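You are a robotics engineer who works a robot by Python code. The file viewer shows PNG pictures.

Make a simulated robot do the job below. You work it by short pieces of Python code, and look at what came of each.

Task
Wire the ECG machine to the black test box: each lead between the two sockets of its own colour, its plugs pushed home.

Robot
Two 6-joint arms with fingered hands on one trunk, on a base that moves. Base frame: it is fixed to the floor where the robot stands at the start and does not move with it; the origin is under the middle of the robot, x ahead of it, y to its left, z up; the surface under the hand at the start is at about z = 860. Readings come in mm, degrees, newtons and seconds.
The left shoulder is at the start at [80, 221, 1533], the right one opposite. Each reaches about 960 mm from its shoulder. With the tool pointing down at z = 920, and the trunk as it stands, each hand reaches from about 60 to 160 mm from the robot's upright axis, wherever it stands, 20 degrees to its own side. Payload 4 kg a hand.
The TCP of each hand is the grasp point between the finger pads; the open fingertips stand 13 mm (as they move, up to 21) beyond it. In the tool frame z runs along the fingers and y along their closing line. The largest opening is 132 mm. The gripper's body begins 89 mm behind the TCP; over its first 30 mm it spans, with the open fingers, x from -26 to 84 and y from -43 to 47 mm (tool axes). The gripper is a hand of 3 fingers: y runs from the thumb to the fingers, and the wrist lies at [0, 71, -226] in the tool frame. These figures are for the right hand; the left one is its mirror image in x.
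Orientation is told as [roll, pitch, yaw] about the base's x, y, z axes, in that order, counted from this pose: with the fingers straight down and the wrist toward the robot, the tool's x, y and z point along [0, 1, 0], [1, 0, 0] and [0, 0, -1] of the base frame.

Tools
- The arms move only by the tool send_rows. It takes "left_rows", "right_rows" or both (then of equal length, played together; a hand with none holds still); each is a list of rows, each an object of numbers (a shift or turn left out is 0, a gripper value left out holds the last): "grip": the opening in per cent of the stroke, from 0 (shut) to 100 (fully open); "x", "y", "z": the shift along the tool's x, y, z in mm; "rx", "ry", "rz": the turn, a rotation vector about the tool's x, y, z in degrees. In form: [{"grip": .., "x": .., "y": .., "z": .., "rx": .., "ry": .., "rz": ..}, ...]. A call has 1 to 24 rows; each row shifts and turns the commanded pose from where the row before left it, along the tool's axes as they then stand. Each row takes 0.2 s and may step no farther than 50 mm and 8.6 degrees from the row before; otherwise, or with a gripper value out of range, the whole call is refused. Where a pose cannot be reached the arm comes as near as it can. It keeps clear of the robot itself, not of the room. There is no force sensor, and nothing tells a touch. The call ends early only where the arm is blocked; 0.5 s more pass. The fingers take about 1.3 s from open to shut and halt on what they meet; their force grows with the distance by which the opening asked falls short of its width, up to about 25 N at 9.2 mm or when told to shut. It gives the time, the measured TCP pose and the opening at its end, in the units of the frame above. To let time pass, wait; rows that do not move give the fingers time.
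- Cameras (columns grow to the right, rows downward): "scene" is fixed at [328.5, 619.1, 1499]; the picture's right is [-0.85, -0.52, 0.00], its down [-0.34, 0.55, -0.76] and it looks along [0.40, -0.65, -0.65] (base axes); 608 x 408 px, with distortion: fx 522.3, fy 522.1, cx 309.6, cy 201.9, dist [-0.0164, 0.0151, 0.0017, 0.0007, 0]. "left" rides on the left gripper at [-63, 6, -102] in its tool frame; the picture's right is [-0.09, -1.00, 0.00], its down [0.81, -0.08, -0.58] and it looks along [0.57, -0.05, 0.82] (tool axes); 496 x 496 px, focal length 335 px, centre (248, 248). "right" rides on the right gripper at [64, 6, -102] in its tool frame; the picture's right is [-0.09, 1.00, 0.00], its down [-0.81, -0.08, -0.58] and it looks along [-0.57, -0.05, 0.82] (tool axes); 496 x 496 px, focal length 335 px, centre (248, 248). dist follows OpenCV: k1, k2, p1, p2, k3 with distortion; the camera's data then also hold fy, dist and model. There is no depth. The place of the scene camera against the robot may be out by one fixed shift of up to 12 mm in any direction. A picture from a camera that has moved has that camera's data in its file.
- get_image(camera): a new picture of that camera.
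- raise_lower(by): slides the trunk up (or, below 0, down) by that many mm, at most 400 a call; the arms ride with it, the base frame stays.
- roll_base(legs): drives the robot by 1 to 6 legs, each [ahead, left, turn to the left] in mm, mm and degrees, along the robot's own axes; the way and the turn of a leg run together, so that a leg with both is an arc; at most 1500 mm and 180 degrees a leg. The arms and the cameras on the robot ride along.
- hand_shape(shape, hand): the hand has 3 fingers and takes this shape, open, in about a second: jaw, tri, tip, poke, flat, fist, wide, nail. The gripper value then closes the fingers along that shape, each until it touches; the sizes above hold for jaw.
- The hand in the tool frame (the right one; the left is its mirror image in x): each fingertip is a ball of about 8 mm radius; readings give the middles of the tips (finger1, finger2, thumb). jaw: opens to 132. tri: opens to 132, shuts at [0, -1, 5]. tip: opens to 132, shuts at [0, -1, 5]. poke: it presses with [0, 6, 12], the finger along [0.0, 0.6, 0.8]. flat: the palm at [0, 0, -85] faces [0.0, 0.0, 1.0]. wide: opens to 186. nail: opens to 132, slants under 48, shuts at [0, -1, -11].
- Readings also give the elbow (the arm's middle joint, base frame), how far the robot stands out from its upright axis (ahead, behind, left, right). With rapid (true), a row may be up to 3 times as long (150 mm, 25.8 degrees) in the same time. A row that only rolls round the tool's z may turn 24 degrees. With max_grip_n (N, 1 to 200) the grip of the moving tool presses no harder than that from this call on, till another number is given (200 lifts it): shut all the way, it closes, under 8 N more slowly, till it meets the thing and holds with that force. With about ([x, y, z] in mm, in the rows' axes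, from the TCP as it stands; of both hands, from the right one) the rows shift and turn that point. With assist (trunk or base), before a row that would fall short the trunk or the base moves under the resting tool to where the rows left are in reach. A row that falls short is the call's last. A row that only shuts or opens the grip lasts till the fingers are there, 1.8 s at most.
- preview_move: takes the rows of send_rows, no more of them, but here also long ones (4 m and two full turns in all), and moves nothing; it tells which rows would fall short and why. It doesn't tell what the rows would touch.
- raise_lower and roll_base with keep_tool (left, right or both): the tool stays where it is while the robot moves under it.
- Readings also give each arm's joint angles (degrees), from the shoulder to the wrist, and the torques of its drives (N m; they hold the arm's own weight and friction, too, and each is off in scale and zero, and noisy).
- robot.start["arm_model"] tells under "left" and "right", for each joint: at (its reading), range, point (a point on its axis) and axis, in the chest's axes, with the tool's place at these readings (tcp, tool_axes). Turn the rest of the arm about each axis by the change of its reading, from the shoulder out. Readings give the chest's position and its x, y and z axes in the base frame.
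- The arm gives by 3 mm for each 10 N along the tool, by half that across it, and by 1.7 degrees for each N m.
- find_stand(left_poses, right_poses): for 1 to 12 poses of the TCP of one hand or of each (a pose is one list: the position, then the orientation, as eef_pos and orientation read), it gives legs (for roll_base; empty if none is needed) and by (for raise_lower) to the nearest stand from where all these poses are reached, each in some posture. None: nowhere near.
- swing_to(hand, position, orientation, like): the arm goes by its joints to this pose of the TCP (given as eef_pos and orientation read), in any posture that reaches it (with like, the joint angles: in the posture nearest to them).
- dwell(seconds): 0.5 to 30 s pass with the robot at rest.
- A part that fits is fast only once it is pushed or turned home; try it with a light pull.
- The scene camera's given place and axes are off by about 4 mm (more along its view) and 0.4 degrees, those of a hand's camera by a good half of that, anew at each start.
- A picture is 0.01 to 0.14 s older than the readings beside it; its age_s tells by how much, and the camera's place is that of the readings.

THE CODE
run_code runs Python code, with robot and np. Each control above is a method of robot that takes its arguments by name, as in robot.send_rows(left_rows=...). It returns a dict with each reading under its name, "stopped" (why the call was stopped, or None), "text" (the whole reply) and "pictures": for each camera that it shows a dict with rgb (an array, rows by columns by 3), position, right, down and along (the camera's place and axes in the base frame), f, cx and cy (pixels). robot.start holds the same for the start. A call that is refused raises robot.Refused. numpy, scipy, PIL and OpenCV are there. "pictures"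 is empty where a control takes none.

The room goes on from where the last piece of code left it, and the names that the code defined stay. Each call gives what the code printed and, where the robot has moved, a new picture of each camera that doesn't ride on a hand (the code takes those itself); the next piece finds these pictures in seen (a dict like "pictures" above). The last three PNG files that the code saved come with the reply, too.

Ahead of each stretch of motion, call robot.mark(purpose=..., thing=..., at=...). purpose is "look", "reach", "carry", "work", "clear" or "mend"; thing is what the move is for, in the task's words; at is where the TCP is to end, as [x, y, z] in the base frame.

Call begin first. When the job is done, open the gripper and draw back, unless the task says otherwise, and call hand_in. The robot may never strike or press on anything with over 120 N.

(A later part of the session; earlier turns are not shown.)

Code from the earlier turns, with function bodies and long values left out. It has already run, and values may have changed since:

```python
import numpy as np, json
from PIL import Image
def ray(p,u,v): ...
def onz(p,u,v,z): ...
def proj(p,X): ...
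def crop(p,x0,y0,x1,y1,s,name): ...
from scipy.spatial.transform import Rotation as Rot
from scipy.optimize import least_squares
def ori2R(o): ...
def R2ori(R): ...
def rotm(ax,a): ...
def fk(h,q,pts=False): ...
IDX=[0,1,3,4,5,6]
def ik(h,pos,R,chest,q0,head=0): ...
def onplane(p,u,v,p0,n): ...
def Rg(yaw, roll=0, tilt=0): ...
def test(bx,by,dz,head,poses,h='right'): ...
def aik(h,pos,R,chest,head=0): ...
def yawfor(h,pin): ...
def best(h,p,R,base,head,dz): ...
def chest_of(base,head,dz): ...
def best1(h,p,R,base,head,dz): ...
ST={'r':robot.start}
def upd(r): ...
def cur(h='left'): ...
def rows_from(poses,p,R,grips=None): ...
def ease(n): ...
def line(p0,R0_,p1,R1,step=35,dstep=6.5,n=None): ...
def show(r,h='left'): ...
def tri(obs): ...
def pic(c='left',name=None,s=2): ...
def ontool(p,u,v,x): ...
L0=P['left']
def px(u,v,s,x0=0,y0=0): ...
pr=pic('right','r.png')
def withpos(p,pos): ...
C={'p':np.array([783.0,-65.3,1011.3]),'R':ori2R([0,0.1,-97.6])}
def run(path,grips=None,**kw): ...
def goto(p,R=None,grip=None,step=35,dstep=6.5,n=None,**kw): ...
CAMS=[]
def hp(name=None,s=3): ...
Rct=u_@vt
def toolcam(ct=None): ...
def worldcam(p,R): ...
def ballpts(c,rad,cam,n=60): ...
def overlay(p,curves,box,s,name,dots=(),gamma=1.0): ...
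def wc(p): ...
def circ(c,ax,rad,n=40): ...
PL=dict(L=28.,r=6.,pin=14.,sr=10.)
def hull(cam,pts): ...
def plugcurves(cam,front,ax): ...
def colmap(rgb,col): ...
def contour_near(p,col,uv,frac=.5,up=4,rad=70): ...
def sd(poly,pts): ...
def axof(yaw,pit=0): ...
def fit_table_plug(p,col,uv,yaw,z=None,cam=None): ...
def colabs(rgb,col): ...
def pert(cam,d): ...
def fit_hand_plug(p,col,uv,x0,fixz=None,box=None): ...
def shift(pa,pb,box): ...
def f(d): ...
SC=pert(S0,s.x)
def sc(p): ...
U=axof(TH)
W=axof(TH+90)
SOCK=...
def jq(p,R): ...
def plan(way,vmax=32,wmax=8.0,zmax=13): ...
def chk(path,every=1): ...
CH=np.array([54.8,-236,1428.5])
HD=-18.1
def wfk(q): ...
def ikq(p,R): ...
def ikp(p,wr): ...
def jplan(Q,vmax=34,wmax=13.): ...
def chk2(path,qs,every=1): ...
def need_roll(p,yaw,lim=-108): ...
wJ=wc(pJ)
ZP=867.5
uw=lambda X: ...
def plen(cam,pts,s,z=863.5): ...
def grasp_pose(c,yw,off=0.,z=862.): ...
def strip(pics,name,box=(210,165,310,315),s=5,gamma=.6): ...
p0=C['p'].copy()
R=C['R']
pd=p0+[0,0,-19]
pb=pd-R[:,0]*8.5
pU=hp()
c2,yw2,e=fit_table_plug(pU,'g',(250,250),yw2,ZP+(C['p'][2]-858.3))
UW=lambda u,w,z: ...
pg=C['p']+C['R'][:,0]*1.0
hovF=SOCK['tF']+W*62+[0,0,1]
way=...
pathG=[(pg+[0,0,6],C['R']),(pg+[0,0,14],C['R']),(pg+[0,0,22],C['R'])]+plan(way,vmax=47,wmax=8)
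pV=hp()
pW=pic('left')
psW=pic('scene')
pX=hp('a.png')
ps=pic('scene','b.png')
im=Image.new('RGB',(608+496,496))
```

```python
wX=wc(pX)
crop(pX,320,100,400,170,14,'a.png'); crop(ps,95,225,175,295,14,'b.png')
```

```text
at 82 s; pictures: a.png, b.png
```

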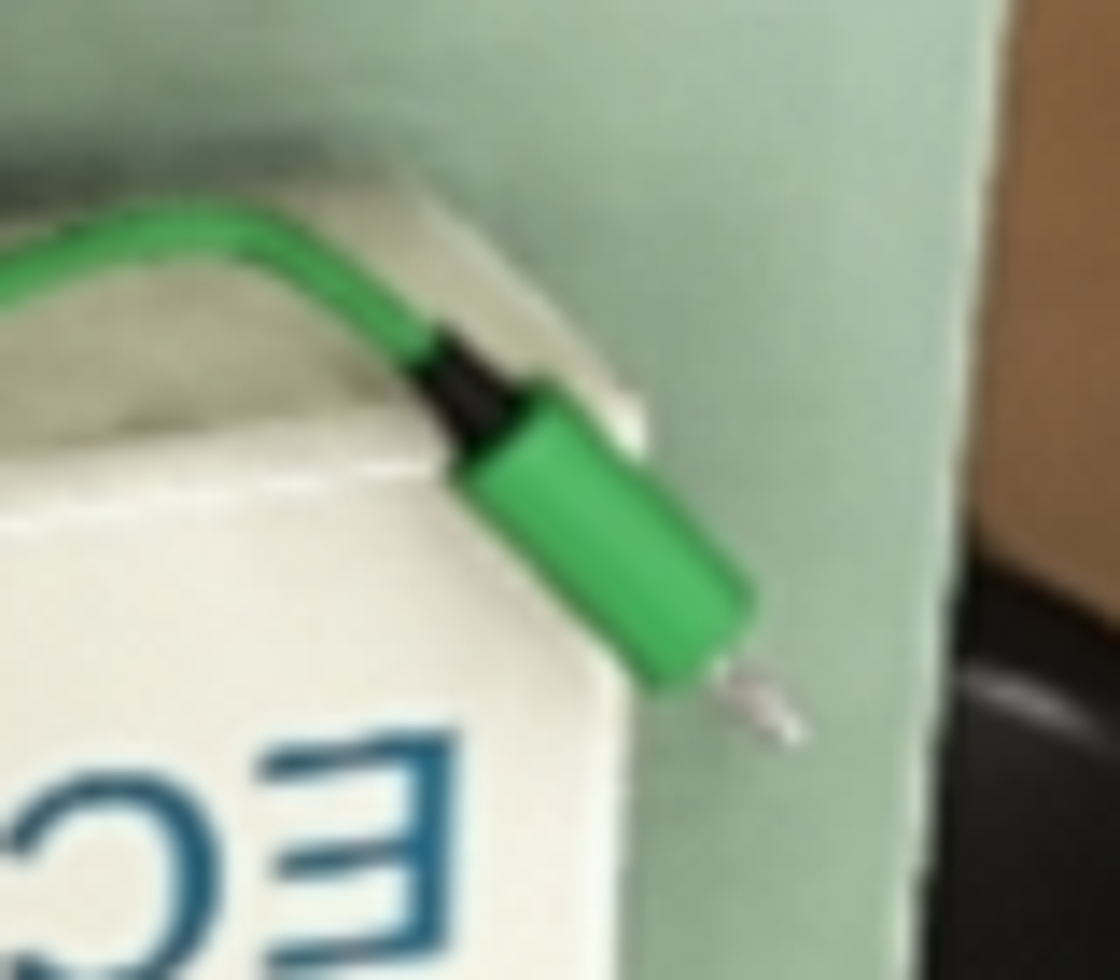

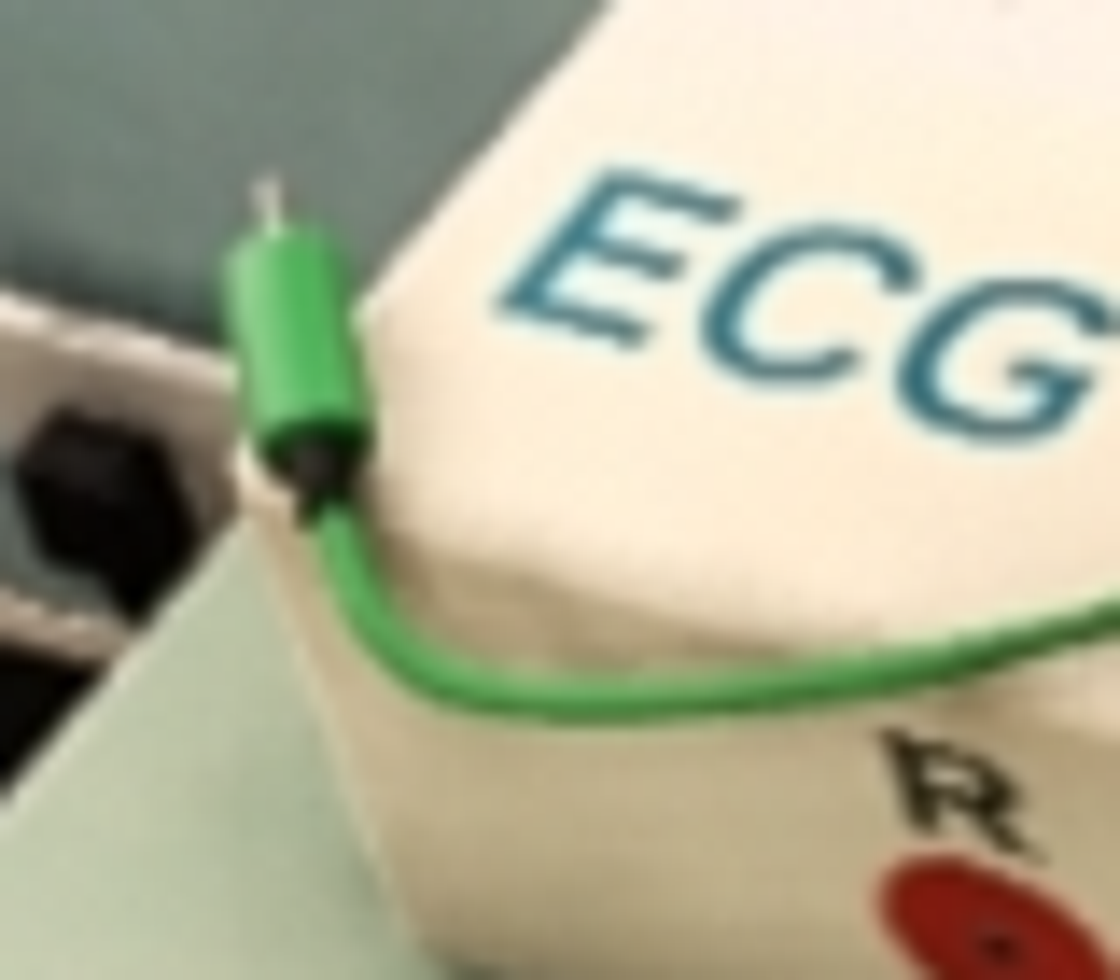

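```python
tipX=tri([(wX,*px(803,745,14,320,100)),(SC,*px(266,175,14,95,225))]); eX=tri([(wX,*px(422,350,14,320,100)),(SC,*px(330,515,14,95,225))]); print(tipX,eX)
c,yw,e=fit_table_plug(pX,'g',px(600,535,14,320,100),-45,948); print(c,yw,e,uw(c))
print('corner',uw(onz(wX,*px(642,400,14,320,100),940)),'far edge',uw(onz(wX,*px(615,900,14,320,100),940)),'front edge',uw(onz(wX,*px(100,455,14,320,100),940)))
for y in (190,195,200,205,210,225):
    for ro in (0,-10,10):
        print(y,ro,[(q[IDX].round(0).tolist(),round(m)) for q,m in aik('left',c-[0,0,10],Rg(y,ro),CH,HD)])
```

```text
(array([852.9, 310. , 957.3]), [0.8, 0.8]) (array([812. , 339.6, 955.2]), [0.8, 0.8])
[834.1 325.  948. ] -36.6950019365356 0.23674391800641365 (885.7, 129.9)
corner (890.8, 137.9) far edge (890.9, 92.2) front edge (844.2, 140.0)
190 0 []
190 -10 []
190 10 [([52.0, 47.0, 40.0, 27.0, -43.0, 144.0], 20), ([52.0, 47.0, 40.0, -153.0, 43.0, -36.0], 11)]
195 0 []
195 -10 []
195 10 [([51.0, 46.0, 42.0, 21.0, -41.0, 152.0], 20), ([51.0, 46.0, 42.0, -159.0, 41.0, -28.0], 5)]
200 0 []
200 -10 []
200 10 [([50.0, 45.0, 43.0, 14.0, -40.0, 161.0], 11), ([50.0, 45.0, 43.0, -166.0, 40.0, -19.0], -2)]
205 0 []
205 -10 []
205 10 [([49.0, 45.0, 44.0, 8.0, -39.0, 170.0], 2), ([49.0, 45.0, 44.0, -172.0, 39.0, -10.0], -8)]
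210 0 []
210 -10 []
210 10 [([48.0, 45.0, 45.0, 0.0, -39.0, 179.0], -7), ([48.0, 45.0, 45.0, -180.0, 39.0, -1.0], -16)]
225 0 []
225 -10 []
225 10 [([46.0, 46.0, 42.0, -20.0, -41.0, -153.0], 19), ([46.0, 46.0, 42.0, 160.0, 41.0, 27.0], 4)]
at 82 s; pictures: none, as the robot has not moved
```

```python
# base outline from the scene picture, in the robot's axes, for a few heights of its deck
Rb=rotm([0,0,1],-18.2); b0=np.array([47.1,-232.4,0])
for z in (250,300,350):
    print(z,[ (Rb.T@(onz(SC,*px(u,v,2),z)-b0))[:2].round(0).tolist() for u,v in ((968,790),(1020,728),(1062,684),(1110,667),(1160,676),(1215,706))])
print('legs',[uw(onz(wJ,*px(u,v,3),0)) for u,v in ((240,130),(265,133),(866,168),(888,167))])
TG=[(k,v+W*38-[0,0,9],-170) for k,v in SOCK.items()]+[('y1',np.array([746,18,858.]),-67),('y2',np.array([732,49.5,858.]),-74),('r1',np.array([754,-85,858.]),-100),('g1',np.array([834,325,938.]),-127)]
def negq(p,R,base,head,dz):
    s=[t for t in aik('left',p,R,chest_of(base,head,dz),head) if t[0][5]<0 and t[0][6]<20]
    return s[0] if s else (None,-99)
res=[]
for bu in (0,30,60):
  for bw in (200,250,300,350):
    for head in (-40,-55,-70,-85):
        base=bu*U+bw*W; out=[]
        for k,p,y in TG:
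            out.append(max((round(negq(p,Rg(y),base,head,dz)[1]),dz) for dz in range(50,-420,-25)))
        res.append((sorted(o[0] for o in out)[1],bu,bw,head,out))
res.sort(key=lambda t:-t[0])
print([t[0] for t in TG])
for r_ in res[:12]: print(r_)
```

```text
250 [[223.0, 118.0], [231.0, -10.0], [233.0, -114.0], [204.0, -191.0], [151.0, -231.0], [77.0, -243.0]]
300 [[213.0, 149.0], [221.0, 27.0], [223.0, -74.0], [196.0, -147.0], [144.0, -186.0], [74.0, -197.0]]
350 [[204.0, 180.0], [212.0, 63.0], [213.0, -33.0], [187.0, -104.0], [138.0, -141.0], [70.0, -152.0]]
legs [(358.2, 191.2), (379.8, 189.8), (915.9, 184.3), (935.7, 185.9)]
['eR', 'eL', 'eF', 'tF', 'tL', 'tR', 'y1', 'y2', 'r1', 'g1']
(3, 60, 250, -55, [(3, 50), (5, 50), (7, 50), (37, 50), (32, 50), (27, 50), (1, -150), (7, -100), (3, -275), (41, -50)])
(2, 60, 300, -70, [(1, 50), (2, 50), (4, 50), (32, 50), (31, 50), (26, 50), (2, -150), (6, -100), (4, -275), (41, -50)])
(1, 30, 250, -55, [(2, 50), (4, 50), (6, 50), (30, 50), (35, 50), (29, 50), (0, -200), (3, -125), (1, -375), (40, -75)])
(1, 60, 200, -40, [(5, 50), (6, 50), (9, 50), (37, 50), (34, 50), (29, 50), (-3, -200), (6, -125), (1, -350), (41, -50)])
(0, 30, 300, -70, [(0, 50), (1, 50), (3, 50), (25, 50), (35, 50), (29, 50), (0, -200), (7, -125), (2, -350), (39, -75)])
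(0, 60, 350, -85, [(-1, 50), (0, 50), (2, 50), (24, 50), (33, 50), (27, 50), (1, -175), (5, -100), (3, -300), (24, 0)])
(-1, 30, 350, -85, [(-1, 50), (-1, 50), (1, 50), (19, 50), (30, 50), (30, 50), (0, -225), (7, -150), (1, -400), (24, -50)])
(-3, 30, 200, -40, [(4, 50), (5, 50), (8, 50), (31, 50), (37, 50), (31, 50), (-3, -250), (2, -175), (-99, 50), (39, -100)])
(-3, 60, 300, -55, [(13, 50), (15, 50), (19, 50), (42, 50), (37, 50), (34, 50), (-3, -250), (0, -175), (-99, 50), (39, -50)])
(-4, 0, 250, -55, [(2, 50), (3, 50), (5, 50), (25, 50), (36, 50), (32, 50), (-4, -275), (4, -175), (-99, 50), (37, -125)])
(-4, 0, 350, -85, [(-1, 50), (-1, 50), (0, 50), (15, 50), (24, 50), (33, 50), (-4, -300), (5, -200), (-99, 50), (23, -100)])
(-6, 0, 300, -70, [(0, 50), (1, 50), (2, 50), (20, 50), (31, 50), (32, 50), (-6, -275), (5, -175), (-99, 50), (37, -150)])
at 82 s; pictures: none, as the robot has not moved
```

```python
print([t[0] for t in TG])
for bu,head in ((50,-30),(50,-45)):
  for dz in (0,-50,-100):
    for bw in (-100,-50,0,50,100,150,200,250,300):
        base=bu*U+bw*W
        print(bu,head,dz,bw,[round(negq(p,Rg(y),base,head,dz)[1]) for k,p,y in TG])
```

```text
['eR', 'eL', 'eF', 'tF', 'tL', 'tR', 'y1', 'y2', 'r1', 'g1']
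50 -30 0 -100 [-99, -99, -99, -99, -99, -99, 18, 20, 21, 29]
50 -30 0 -50 [-99, -99, -99, -99, -99, -99, 9, 19, -99, 31]
50 -30 0 0 [-99, -99, -99, -99, -99, -99, -99, 12, -99, 31]
50 -30 0 50 [-99, -99, -99, -99, -99, -99, -99, -99, -99, 30]
50 -30 0 100 [-8, -7, -7, 7, 16, 22, -99, -99, -99, 26]
50 -30 0 150 [0, 2, 4, 24, 31, 27, -99, -99, -99, 20]
50 -30 0 200 [9, 10, 13, 36, 34, 31, -99, -99, -99, 8]
50 -30 0 250 [16, 18, 21, 42, 38, 35, -99, -99, -99, -99]
50 -30 0 300 [24, 26, 29, 47, 43, 39, -99, -99, -99, -99]
50 -30 -50 -100 [-99, -99, -99, -99, -99, -99, 8, 12, 21, 30]
50 -30 -50 -50 [-99, -99, -99, -99, -99, -99, 9, 10, 23, 35]
50 -30 -50 0 [-99, -99, -99, -99, -99, -99, 12, 11, -6, 40]
50 -30 -50 50 [-99, -99, -99, -99, -99, -99, -99, 13, -99, 41]
50 -30 -50 100 [-8, -7, -7, 6, 14, 17, -99, -99, -99, 38]
50 -30 -50 150 [-1, 1, 2, 21, 22, 19, -99, -99, -99, 33]
50 -30 -50 200 [7, 8, 11, 29, 25, 22, -99, -99, -99, 26]
50 -30 -50 250 [13, 15, 18, 33, 29, 26, -99, -99, -99, 14]
50 -30 -50 300 [20, 22, 25, 38, 34, 31, -99, -99, -99, -99]
50 -30 -100 -100 [-99, -99, -99, -99, -99, -99, 1, 5, 14, 27]
50 -30 -100 -50 [-99, -99, -99, -99, -99, -99, 0, 3, 14, 31]
50 -30 -100 0 [-99, -99, -99, -99, -99, -99, 1, 3, 17, 36]
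50 -30 -100 50 [-99, -99, -99, -99, -99, -99, 5, 4, -99, 41]
50 -30 -100 100 [-8, -7, -7, 4, 11, 9, -99, 7, -99, 40]
50 -30 -100 150 [-1, 0, 1, 18, 14, 11, -99, -99, -99, 39]
50 -30 -100 200 [5, 7, 9, 21, 17, 14, -99, -99, -99, 36]
50 -30 -100 250 [11, 13, 16, 25, 21, 18, -99, -99, -99, 27]
50 -30 -100 300 [17, 19, 22, 30, 26, 23, -99, -99, -99, 14]
50 -45 0 -100 [-99, -99, -99, -99, -99, -99, 16, 20, 27, 27]
50 -45 0 -50 [-99, -99, -99, -99, -99, -99, 15, 18, 27, 32]
50 -45 0 0 [-99, -99, -99, -99, -99, -99, 16, 17, 15, 38]
50 -45 0 50 [-99, -99, -99, -99, -99, -99, 4, 17, -99, 39]
50 -45 0 100 [-99, -99, -99, -99, -99, -99, -99, 6, -99, 38]
50 -45 0 150 [-99, -99, -99, 7, 17, 19, -99, -99, -99, 35]
50 -45 0 200 [0, 1, 3, 26, 30, 24, -99, -99, -99, 30]
50 -45 0 250 [8, 10, 13, 36, 32, 30, -99, -99, -99, 23]
50 -45 0 300 [16, 18, 22, 39, 36, 34, -99, -99, -99, 10]
50 -45 -50 -100 [-99, -99, -99, -99, -99, -99, 8, 13, 20, 23]
50 -45 -50 -50 [-99, -99, -99, -99, -99, -99, 6, 10, 19, 28]
50 -45 -50 0 [-99, -99, -99, -99, -99, -99, 6, 9, 19, 33]
50 -45 -50 50 [-99, -99, -99, -99, -99, -99, 7, 8, 17, 38]
50 -45 -50 100 [-99, -99, -99, -99, -99, -99, 10, 9, -99, 43]
50 -45 -50 150 [-99, -99, -99, 5, 14, 16, -99, 11, -99, 45]
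50 -45 -50 200 [-1, 0, 2, 22, 21, 18, -99, -99, -99, 41]
50 -45 -50 250 [6, 8, 11, 27, 23, 21, -99, -99, -99, 35]
50 -45 -50 300 [13, 15, 19, 31, 27, 25, -99, -99, -99, 27]
50 -45 -100 -100 [-99, -99, -99, -99, -99, -99, 1, 6, 13, 20]
50 -45 -100 -50 [-99, -99, -99, -99, -99, -99, -1, 3, 12, 25]
50 -45 -100 0 [-99, -99, -99, -99, -99, -99, -2, 1, 12, 29]
50 -45 -100 50 [-99, -99, -99, -99, -99, -99, -2, 0, 13, 34]
50 -45 -100 100 [-99, -99, -99, -99, -99, -99, 1, 1, 13, 39]
50 -45 -100 150 [-99, -99, -99, 4, 10, 8, 7, 3, -99, 38]
50 -45 -100 200 [-2, -1, 1, 16, 12, 9, -99, 8, -99, 36]
50 -45 -100 250 [5, 6, 9, 19, 15, 12, -99, -99, -99, 36]
50 -45 -100 300 [11, 13, 16, 23, 19, 17, -99, -99, -99, 36]
at 82 s; pictures: none, as the robot has not moved
```

```python
Rb=rotm([0,0,1],-18.2)
print('base foot',[(Rb.T@(onz(pr,*px(u,v,2),30)-b0))[:2].round(0).tolist() for u,v in ((172,10),(180,90),(160,140),(90,185))])
BASE={'p':np.array([48.0,-233.5,0]),'h':-18.1}
MOUNT=np.array([-63.3,5.8,-102.0])
def rebase(dz=0):
    """the arm kept its place on the robot: carry the commanded pose along"""
    global CH,HD
    r=ST['r']; x,y,h=r['robot x, y, heading']
    p,R=cur(); cam=robot.get_image(camera='left')['pictures']['left']
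    Rc=np.array([cam['right'],cam['down'],cam['along']]).T@Rct.T
    yaw=lambda A:np.degrees(Rot.from_matrix(A@C['R'].T).as_rotvec()[2])
    dh=np.mean([yaw(R),yaw(Rc),h-BASE['h']]); Rz=rotm([0,0,1],dh)
    Rn=Rz@C['R']; est=[np.array([x,y,0])+Rz@(C['p']-BASE['p'])+[0,0,dz],p-[1.3,-.7,.7],cam['position']-Rn@MOUNT,cam['position']-Rn@MOUNT]
    pn=np.mean(est,0); pn[2]=C['p'][2]+dz
    print('rebase',np.array(est)-pn,dh)
    BASE['p']=pn-Rz@(C['p']-BASE['p']); BASE['p'][2]=0; BASE['h']+=dh; C['p'],C['R']=pn,Rn
    HD=BASE['h']; CH=np.array([*(BASE['p'][:2]+6.5*axof(HD)[:2]),CH[2]+dz])
def jq(p,R):
    s=[t for t in aik('left',p,R,CH,HD) if t[0][5]<0]
    return s[0] if s else (np.full(7,np.nan),-99)
def drive(bu,bw,head,**kw):
    d=rotm([0,0,1],-BASE['h'])@(bu*U+bw*W-BASE['p']); th=np.radians(head-BASE['h']); leg=d[:2]
    if abs(th)>np.radians(1.5): leg=np.linalg.solve(np.array([[np.sin(th),-(1-np.cos(th))],[1-np.cos(th),np.sin(th)]])/th,d[:2])
    else: th=0
    r=upd(robot.roll_base(legs=[[float(leg[0]),float(leg[1]),float(np.degrees(th))]],**kw)); show(r); print('   base',r['robot x, y, heading'],uw(np.array([*r['robot x, y, heading'][:2],0])))
    if r['stopped']: print(r['text'])
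    rebase(); return r
def trunk(by):
    r=upd(robot.raise_lower(by=by)); show(r); rebase(by)
robot.mark(purpose='mend',thing='green lead, the dropped plug',at=[834,325,990])
drive(30,265,-45)
trunk(70)
ps=pic('scene','b.png')
```

```text
base foot [[252.0, -75.0], [231.0, -161.0], [182.0, -218.0], [58.0, -266.0]]
t 86.0 stopped None pos [813.5, 507.5, 1258.4] ori [0.0, 0.3, 152.1] gap 0.0 q [63.0, 57.0, 0.0, 80.1, 28.9, -104.5, 149.6] chest [-29.4, 258.4, 1432.4]
   tips [[-12.4, 3.0, -11.4], [12.1, 3.6, -11.2], [-0.1, -5.7, -13.2]] tq [0.53, 28.63, -0.33, 3.76, 0.39, 0.09, -0.11]
   base [-36.7, 261.1, -45.0] (22.7, 262.7)
rebase [[ 1.5  0.7  0. ]
 [-0.3  0.   1.7]
 [-0.6 -0.4  0.4]
 [-0.6 -0.4  0.4]] -27.18868372743421
t 87.5 stopped None pos [812.9, 508.0, 1326.6] ori [0.1, 0.3, 152.1] gap 0.0 q [63.0, 56.9, 0.0, 80.2, 28.9, -104.5, 149.6] chest [-31.0, 257.4, 1503.1]
   tips [[-12.4, 3.0, -11.4], [12.1, 3.6, -11.2], [-0.1, -5.7, -13.2]] tq [0.19, 29.38, -0.6, 4.21, 0.33, 0.14, -0.04]
rebase [[ 1.8  0.2  0. ]
 [-0.5 -0.2 -0.1]
 [-0.7  0.  -0.4]
 [-0.7  0.  -0.4]] 0.01606953720160832
at 88 s; pictures: scene, b.png
```

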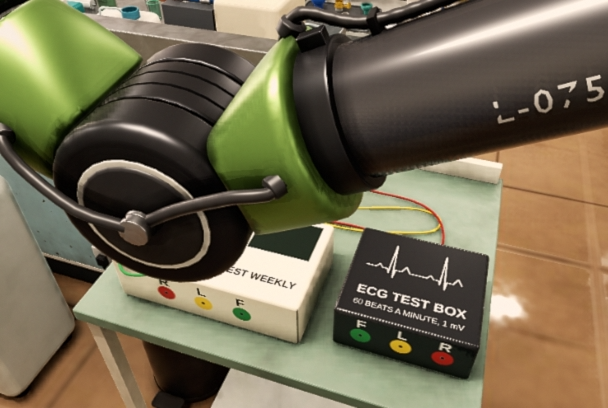

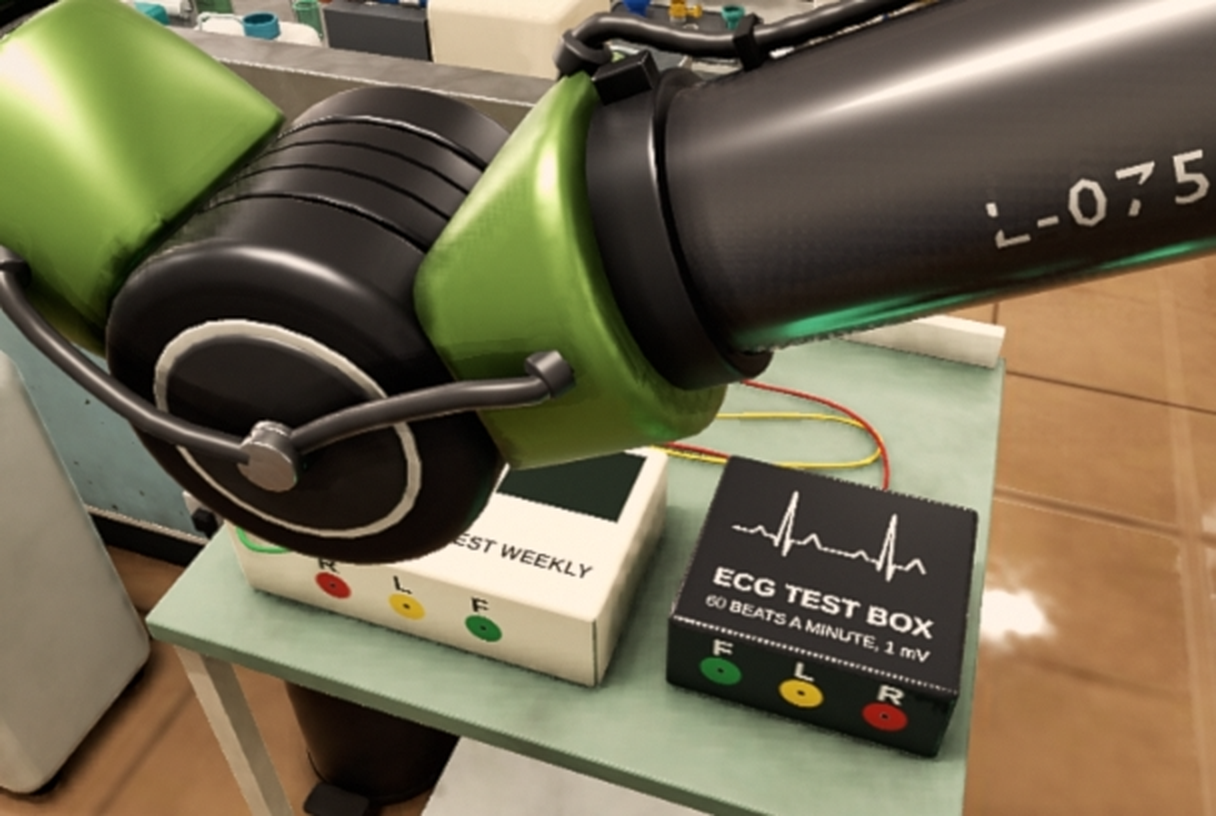

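```python
g1c=np.array([834.1,325,948.]); g1yaw=-36.7
tp=g1c+[0,0,45]-axof(g1yaw)*5; tR=Rg(g1yaw-90)
qs0=ikq(C['p'],C['R']); qe=ikq(tp,tR); qm=ikq(tp+[0,5,50],Rg(g1yaw-90+14)); print(qs0,qm,qe)
path,qs=jplan([qs0,qm,qe],vmax=45,wmax=16); print(len(path)); chk2(path,qs,2)
rows=rows_from(path,C['p'],C['R']); print(robot.preview_move(left_rows=rows)['text'])
```

```text
[  62.9   57.8    0.    78.    28.  -103.8  149.2] [  37.    44.5    0.    53.3  -38.7  -87.  -106.2] [  37.2   41.1    0.    51.2  -36.1  -74.  -114.2]
21
0 [ 817.7  517.  1323.4] [  62.   58.   78.   25. -104.  143.] pin [-0.52, -0.85, -0.08] tilt 5
2 [ 845.8  545.9 1324. ] [  58.   58.   76.   14. -104.  116.] pin [-0.74, -0.55, -0.38] tilt 27
4 [ 882.   555.3 1338.3] [  55.   57.   75.    3. -103.   86.] pin [-0.88, -0.06, -0.48] tilt 47
6 [ 919.9  536.  1349.7] [  51.   57.   72.   -7. -103.   56.] pin [-0.84, 0.45, -0.32] tilt 62
8 [ 951.7  492.7 1343.4] [  47.   56.   70.  -16. -102.   27.] pin [-0.59, 0.81, 0.01] tilt 68
10 [ 968.3  437.  1312.2] [  44.   55.   68.  -24. -101.   -2.] pin [-0.18, 0.92, 0.35] tilt 65
12 [ 962.7  383.  1257.9] [ 42.  53.  65. -30. -99. -29.] pin [0.31, 0.77, 0.55] tilt 54
14 [ 933.2  343.1 1188.5] [ 39.  51.  61. -35. -96. -57.] pin [0.73, 0.43, 0.54] tilt 38
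16 [ 885.7  326.  1115.1] [ 38.  48.  58. -38. -92. -82.] pin [0.95, 0.0, 0.31] tilt 19
18 [ 831.4  332.6 1044.7] [  37.   45.   53.  -39.  -87. -106.] pin [0.93, -0.38, 0.01] tilt 0
20 [830.1 328.  993. ] [  37.   41.   51.  -36.  -74. -114.] pin [0.8, -0.6, -0.0] tilt 0
every row is in reach
left fingertips at the last pose, as now bent (base frame): [[821.0, 330.0, 1006.0], [839.0, 315.0, 1006.0], [836.0, 330.0, 1008.0]]
at 90 s; pictures: scene
```

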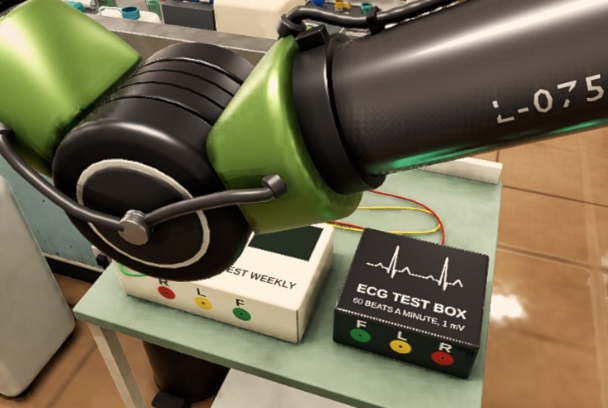

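```python
run(path,[17]*len(path),rapid=True)
pY=hp('a.png'); ps=pic('scene','b.png')
```

```text
t 96.4 stopped None pos [832.5, 323.7, 995.1] ori [0.1, -0.2, -126.8] gap 22.4 q [36.6, 40.2, 0.0, 53.2, -35.7, -74.7, -114.5] chest [-30.4, 256.6, 1501.5]
   tips [[-11.8, 19.6, -11.1], [12.3, 18.5, -11.3], [0.3, -19.5, -11.4]] tq [0.54, 25.48, -0.24, 5.37, -0.24, -0.07, -0.02]
   meas-cmd [ 2.4 -4.3  2.1] rot [-0.22, 0.04, -0.1]
   cam in cmd tool [ -59.3    8.  -102.1]
at 96 s; pictures: scene, a.png, b.png
```

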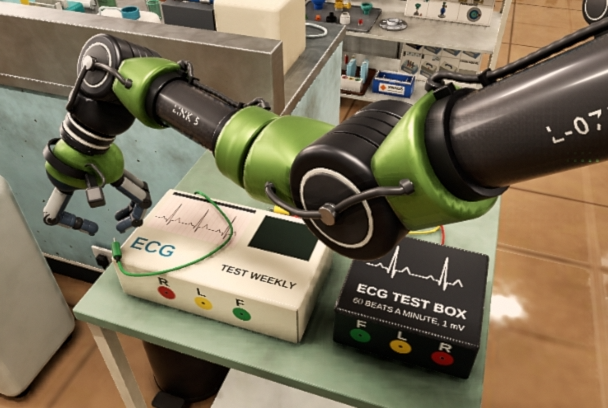

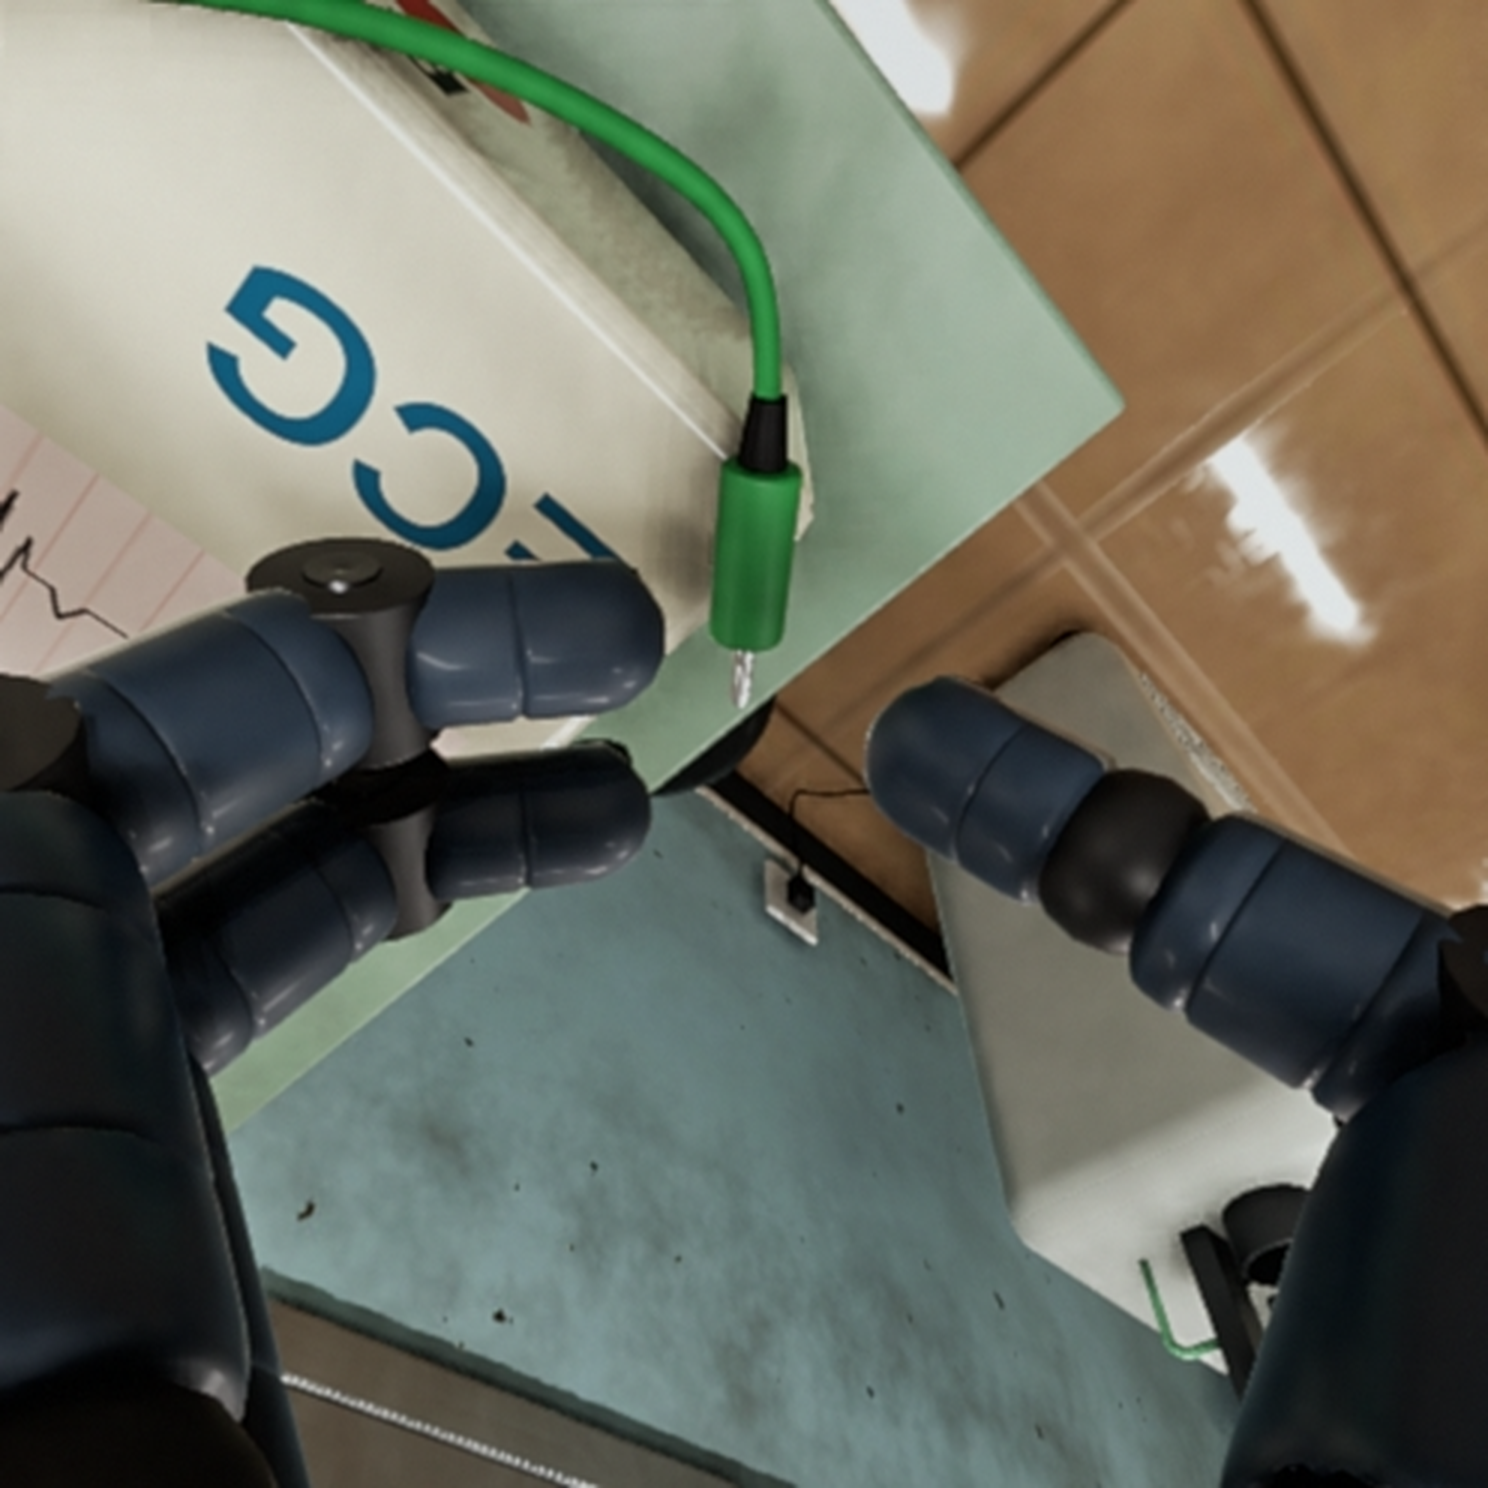

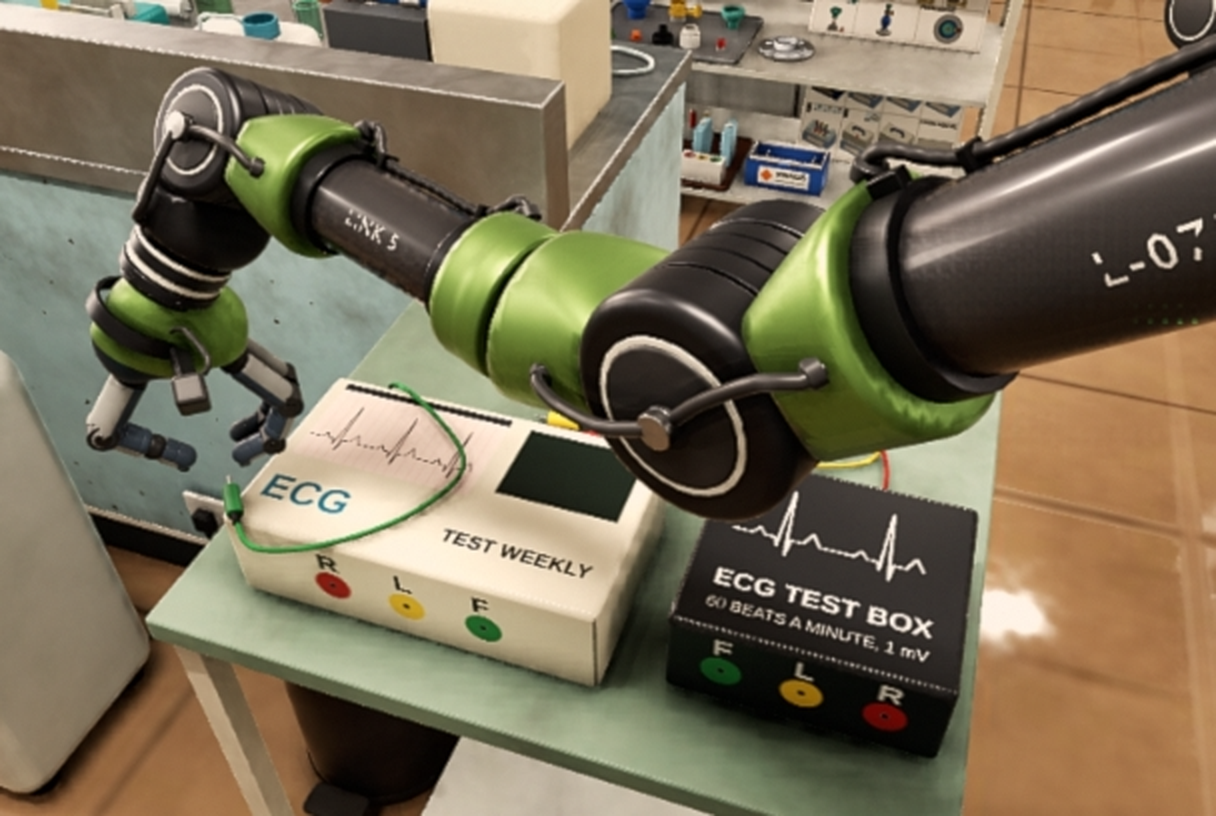

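```python
def resync(p=None,w=0.65):
    p=p or CAMS[-1]; a=p['position']-C['R']@MOUNT; b=cur()[0]-[1.3,-.7,.7]
    n=w*a+(1-w)*b; d=n-C['p']; print('resync',d); C['p']=n; p['C']=(n.copy(),C['R'].copy())
resync(pY); wY=wc(pY)
def fitplug(views,x0,prior=None,tipobs=()):
    """views: (cam,contour); x=[centre xyz,yaw,pitch]"""
    def f(x):
        ax=axof(x[3],x[4]); fr=x[:3]+ax*14; r=[]
        for cam,c,wt in views: r.append(sd(hull(cam,np.vstack([circ(fr,ax,PL['r']),circ(fr-ax*PL['L'],ax,PL['r'])])).astype(float),c)*wt)
        for cam,uv,s_,wt in tipobs: r.append((proj(cam,fr+ax*s_)[0]-uv)*wt)
        if prior is not None: r.append(prior(x))
        return np.concatenate(r)
    s=least_squares(f,x0,loss='cauchy',f_scale=.5,jac=lambda x:np.array([(f(x+e*.05)-f(x-e*.05))/.1 for e in np.eye(5)]).T,max_nfev=25)
    return s.x,np.median(abs(s.fun))
cY=contour_near(pY,'g',px(755,560,3))[::5]
x,e=fitplug([(wY,cY,1)],[834,325,948,-37,0]); print(x,e)
x2,e=fitplug([(wY,cY,1)],[834,325,948,-37,0],tipobs=[(wY,np.array(px(741,706,3)),13.5,3),(wY,np.array(px(768,398,3)),-38,3)]); print(x2,e)
print('E corner',tri([(wY,*px(551,497,3)),(L0,*px(520,748,3))]))
ax=axof(x2[3],x2[4])
overlay(pY,plugcurves(wY,x2[:3]+ax*14,ax),(200,115,310,250),9,'a.png',gamma=.7)
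overlay(ps,plugcurves(SC,x2[:3]+ax*14,ax),(85,205,175,295),12,'b.png',gamma=.8)
print(ST['r']['t'])
```

```text
resync [ 1.6 -4.   0.6]
[834.7 322.5 950.4 -35.7  -7.2] 0.23500619131376244
[834.5 322.7 949.8 -35.9   1.4] 0.21919015655980187
E corner (array([812.3, 299.1, 943.2]), [0.2, 0.2])
96.4
at 96 s; pictures: a.png, b.png
```

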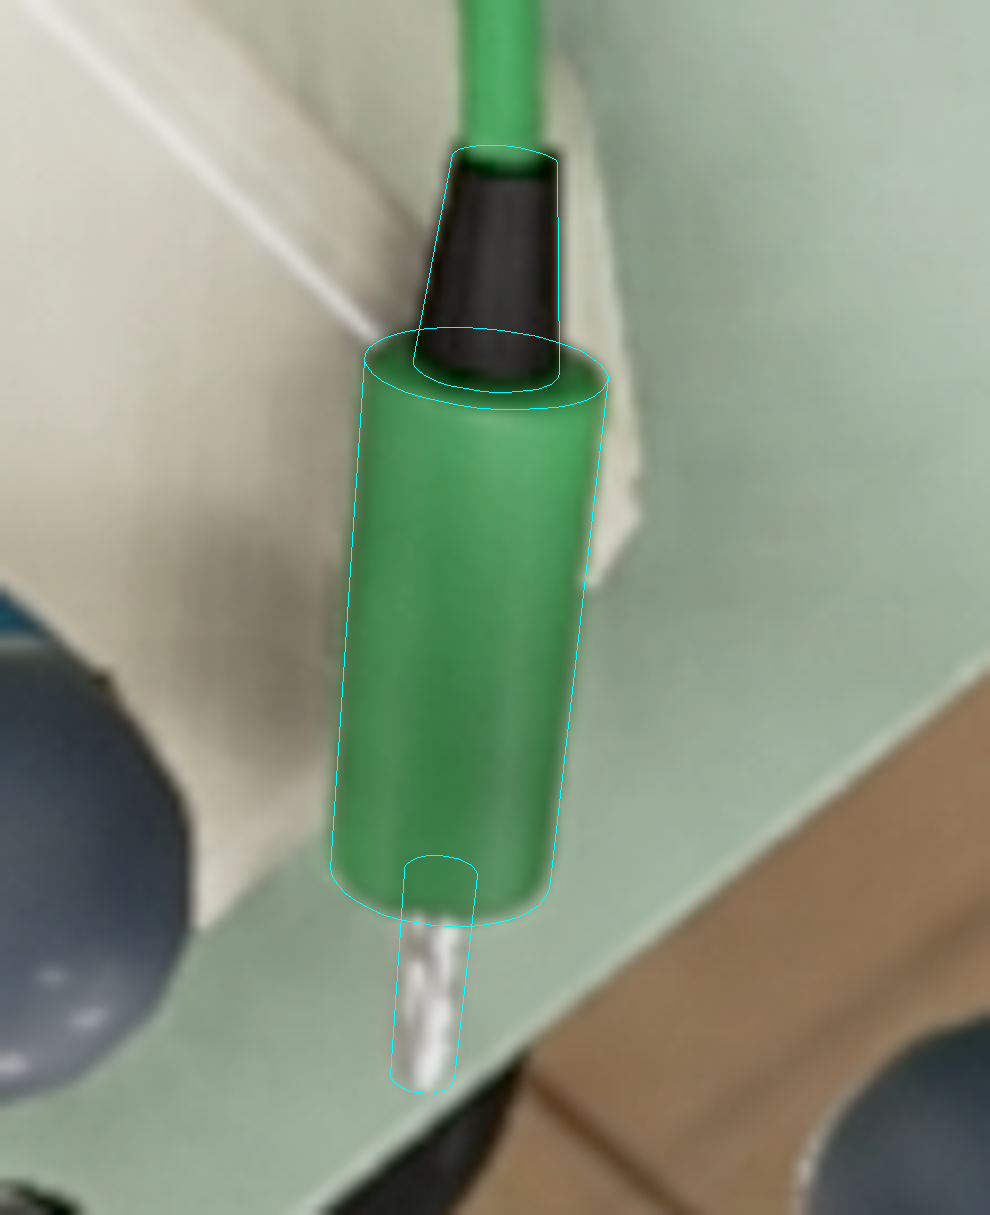

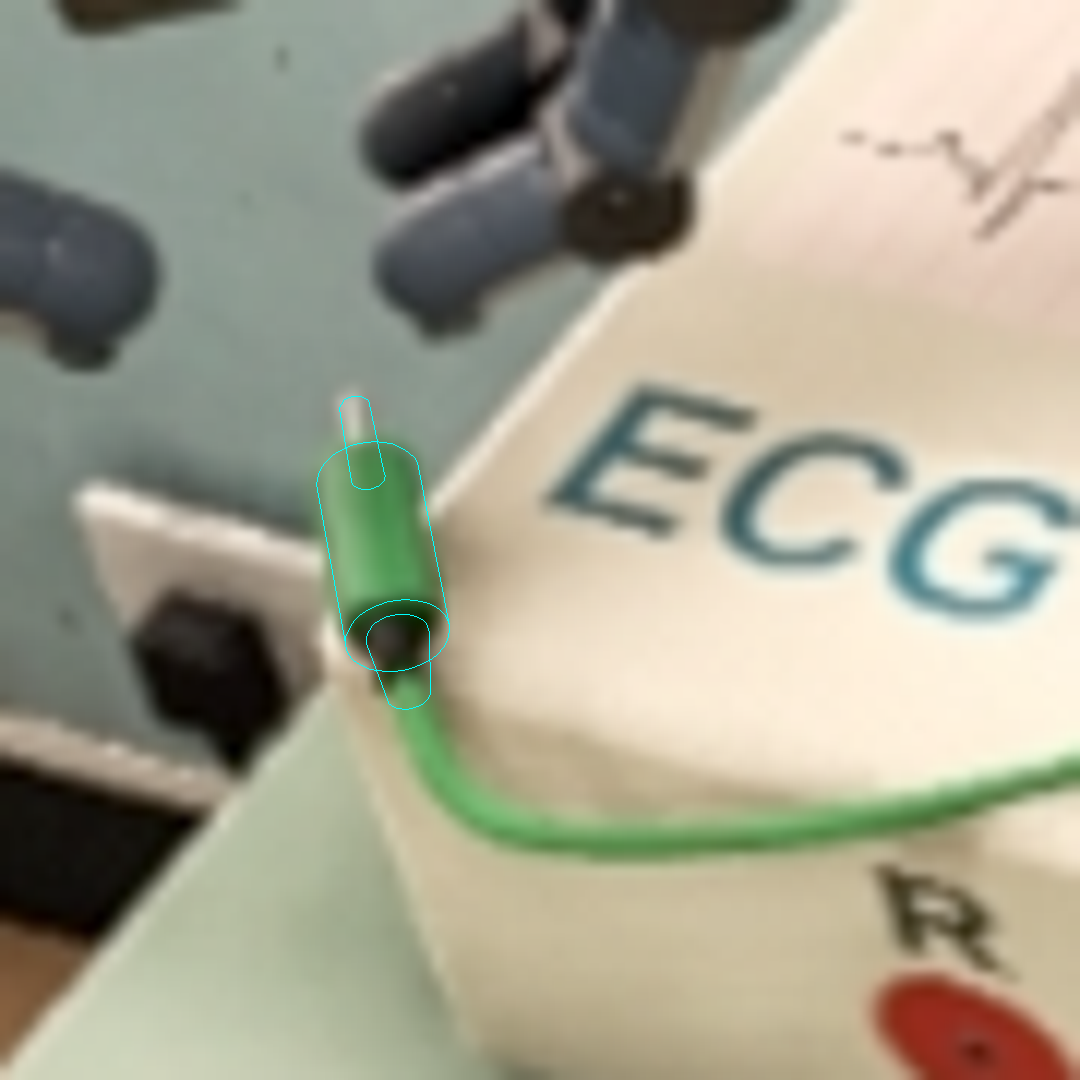

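```python
gc=np.array([834.7,322.6,949.5]); gy=-35.9; ax=axof(gy); lat=axof(gy+90)
for nm,(u,v) in dict(corner=(640,520),far=(200,930),far2=(590,585),front=(100,30)).items():
    X=onz(wY,*px(u,v,9,200,115),941.5); print(nm,round((X-gc)@ax,1),round((X-gc)@lat,1),uw(X))
roll=-19; R=Rg(gy-90,roll); off=8.0; bias=2.5
p=gc-ax*off+lat*bias-R@np.array([0,-0.4,-11.2]); print(p,jq(p,R))
for nm,t in dict(f1=[-12,10,-11],f2=[12,13,-11],th=[0,-13.5,-11.4],f1o=[-12,19,-11],f2o=[12,19,-11],tho=[0,-19.5,-11.4]).items():
    X=p+R@np.array(t); print(nm,round((X-gc)@ax,1),round((X-gc)@lat,1),round(X[2]-943.3,1),uw(X))
```

```text
corner -3.7 9.2 (890.3, 136.2)
far 23.4 -13.4 (891.1, 100.9)
far2 0.2 7.0 (891.2, 131.8)
front -26.7 -19.9 (853.2, 134.3)
[827.3 326.1 939. ] (array([nan, nan, nan, nan, nan, nan, nan]), -99)
f1 -20.0 -7.4 9.4 (867.0, 137.5)
f2 4.0 -10.2 10.4 (880.7, 117.6)
th -8.0 15.0 2.1 (891.8, 143.2)
f1o -20.0 -15.9 12.3 (860.6, 131.9)
f2o 4.0 -15.9 12.3 (876.4, 113.9)
tho -8.0 20.6 0.2 (896.0, 146.9)
at 96 s; pictures: none, as the robot has not moved
```

```python
roll=-13; R=Rg(gy-90,roll); off=8.0; bias=4.5
pgr=gc-ax*off+lat*bias+[0,0,0.9]-R@np.array([0,-0.4,-11.2])
for nm,t in dict(f2=[12,13,-11],th=[0,-13.5,-11.4],f2o=[12,21,-11]).items():
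    X=pgr+R@np.array(t); print(nm,round((X-gc)@ax,1),round((X-gc)@lat,1),round(X[2]-943.3,1))
print(jq(pgr+[0,0,55],R))
robot.mark(purpose='reach',thing='green lead, first plug',at=pgr.tolist())
goto(pgr+[0,0,55],R,grip=20,dstep=4)
trunk(-45); print(jq(pgr,R))
pZ=hp('a.png'); wZ=wc(pZ)
uv=proj(wZ,gc)[0]
x,e=fitplug([(wZ,contour_near(pZ,'g',uv)[::5],1)],[*gc,gy,0],prior=lambda x:np.array([(x[4]-1)/2])); print(x,e)
overlay(pZ,plugcurves(wZ,x[:3]+axof(x[3],x[4])*14,axof(x[3],x[4])),(170,150,340,320),7,'b.png',gamma=.7)
```

```text
f2 4.0 -8.6 9.9
th -8.0 17.3 4.3
f2o 4.0 -16.4 11.7
(array([  41.3,   47.8,    0. ,   40.7,  -23.8,  -74.6, -118.3]), np.float64(20.6894252880359))
t 97.9 stopped None pos [828.8, 329.1, 996.4] ori [0.3, -13.0, -126.4] gap 26.2 q [41.3, 45.6, 0.0, 45.3, -22.8, -76.3, -119.9] chest [-30.2, 256.7, 1501.5]
   tips [[-11.2, 20.8, -10.6], [12.1, 20.7, -11.2], [0.0, -21.8, -12.3]] tq [-0.43, 27.46, 0.18, 4.55, -0.1, -0.04, -0.08]
   meas-cmd [-0.4  0.5  1.8] rot [-0.17, -0.24, -0.43]
t 99.1 stopped None pos [828.9, 330.1, 950.7] ori [0.3, -13.0, -126.4] gap 26.2 q [41.3, 45.5, 0.0, 45.5, -22.8, -76.4, -119.9] chest [-30.0, 257.5, 1457.6]
   tips [[-11.2, 20.8, -10.6], [12.1, 20.7, -11.2], [0.0, -21.8, -12.3]] tq [-0.72, 28.41, -0.69, 5.21, -0.26, 0.02, -0.05]
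rebase [[ 3.2 -3.8  0. ]
 [-0.4  1.1  0.4]
 [-1.4  1.4  1.5]
 [-1.4  1.4  1.5]] -0.19150654596370978
(array([  41.2,   48.7,    0. ,   37.2,  -24.1,  -72.4, -117. ]), np.float64(17.184040704775917))
   cam in cmd tool [ -65.2    5.9 -103.6]
[ 790.3  365.4 1027.2  -42.9  -71.2] 15.947502218784006
at 99 s; pictures: scene, a.png, b.png
```

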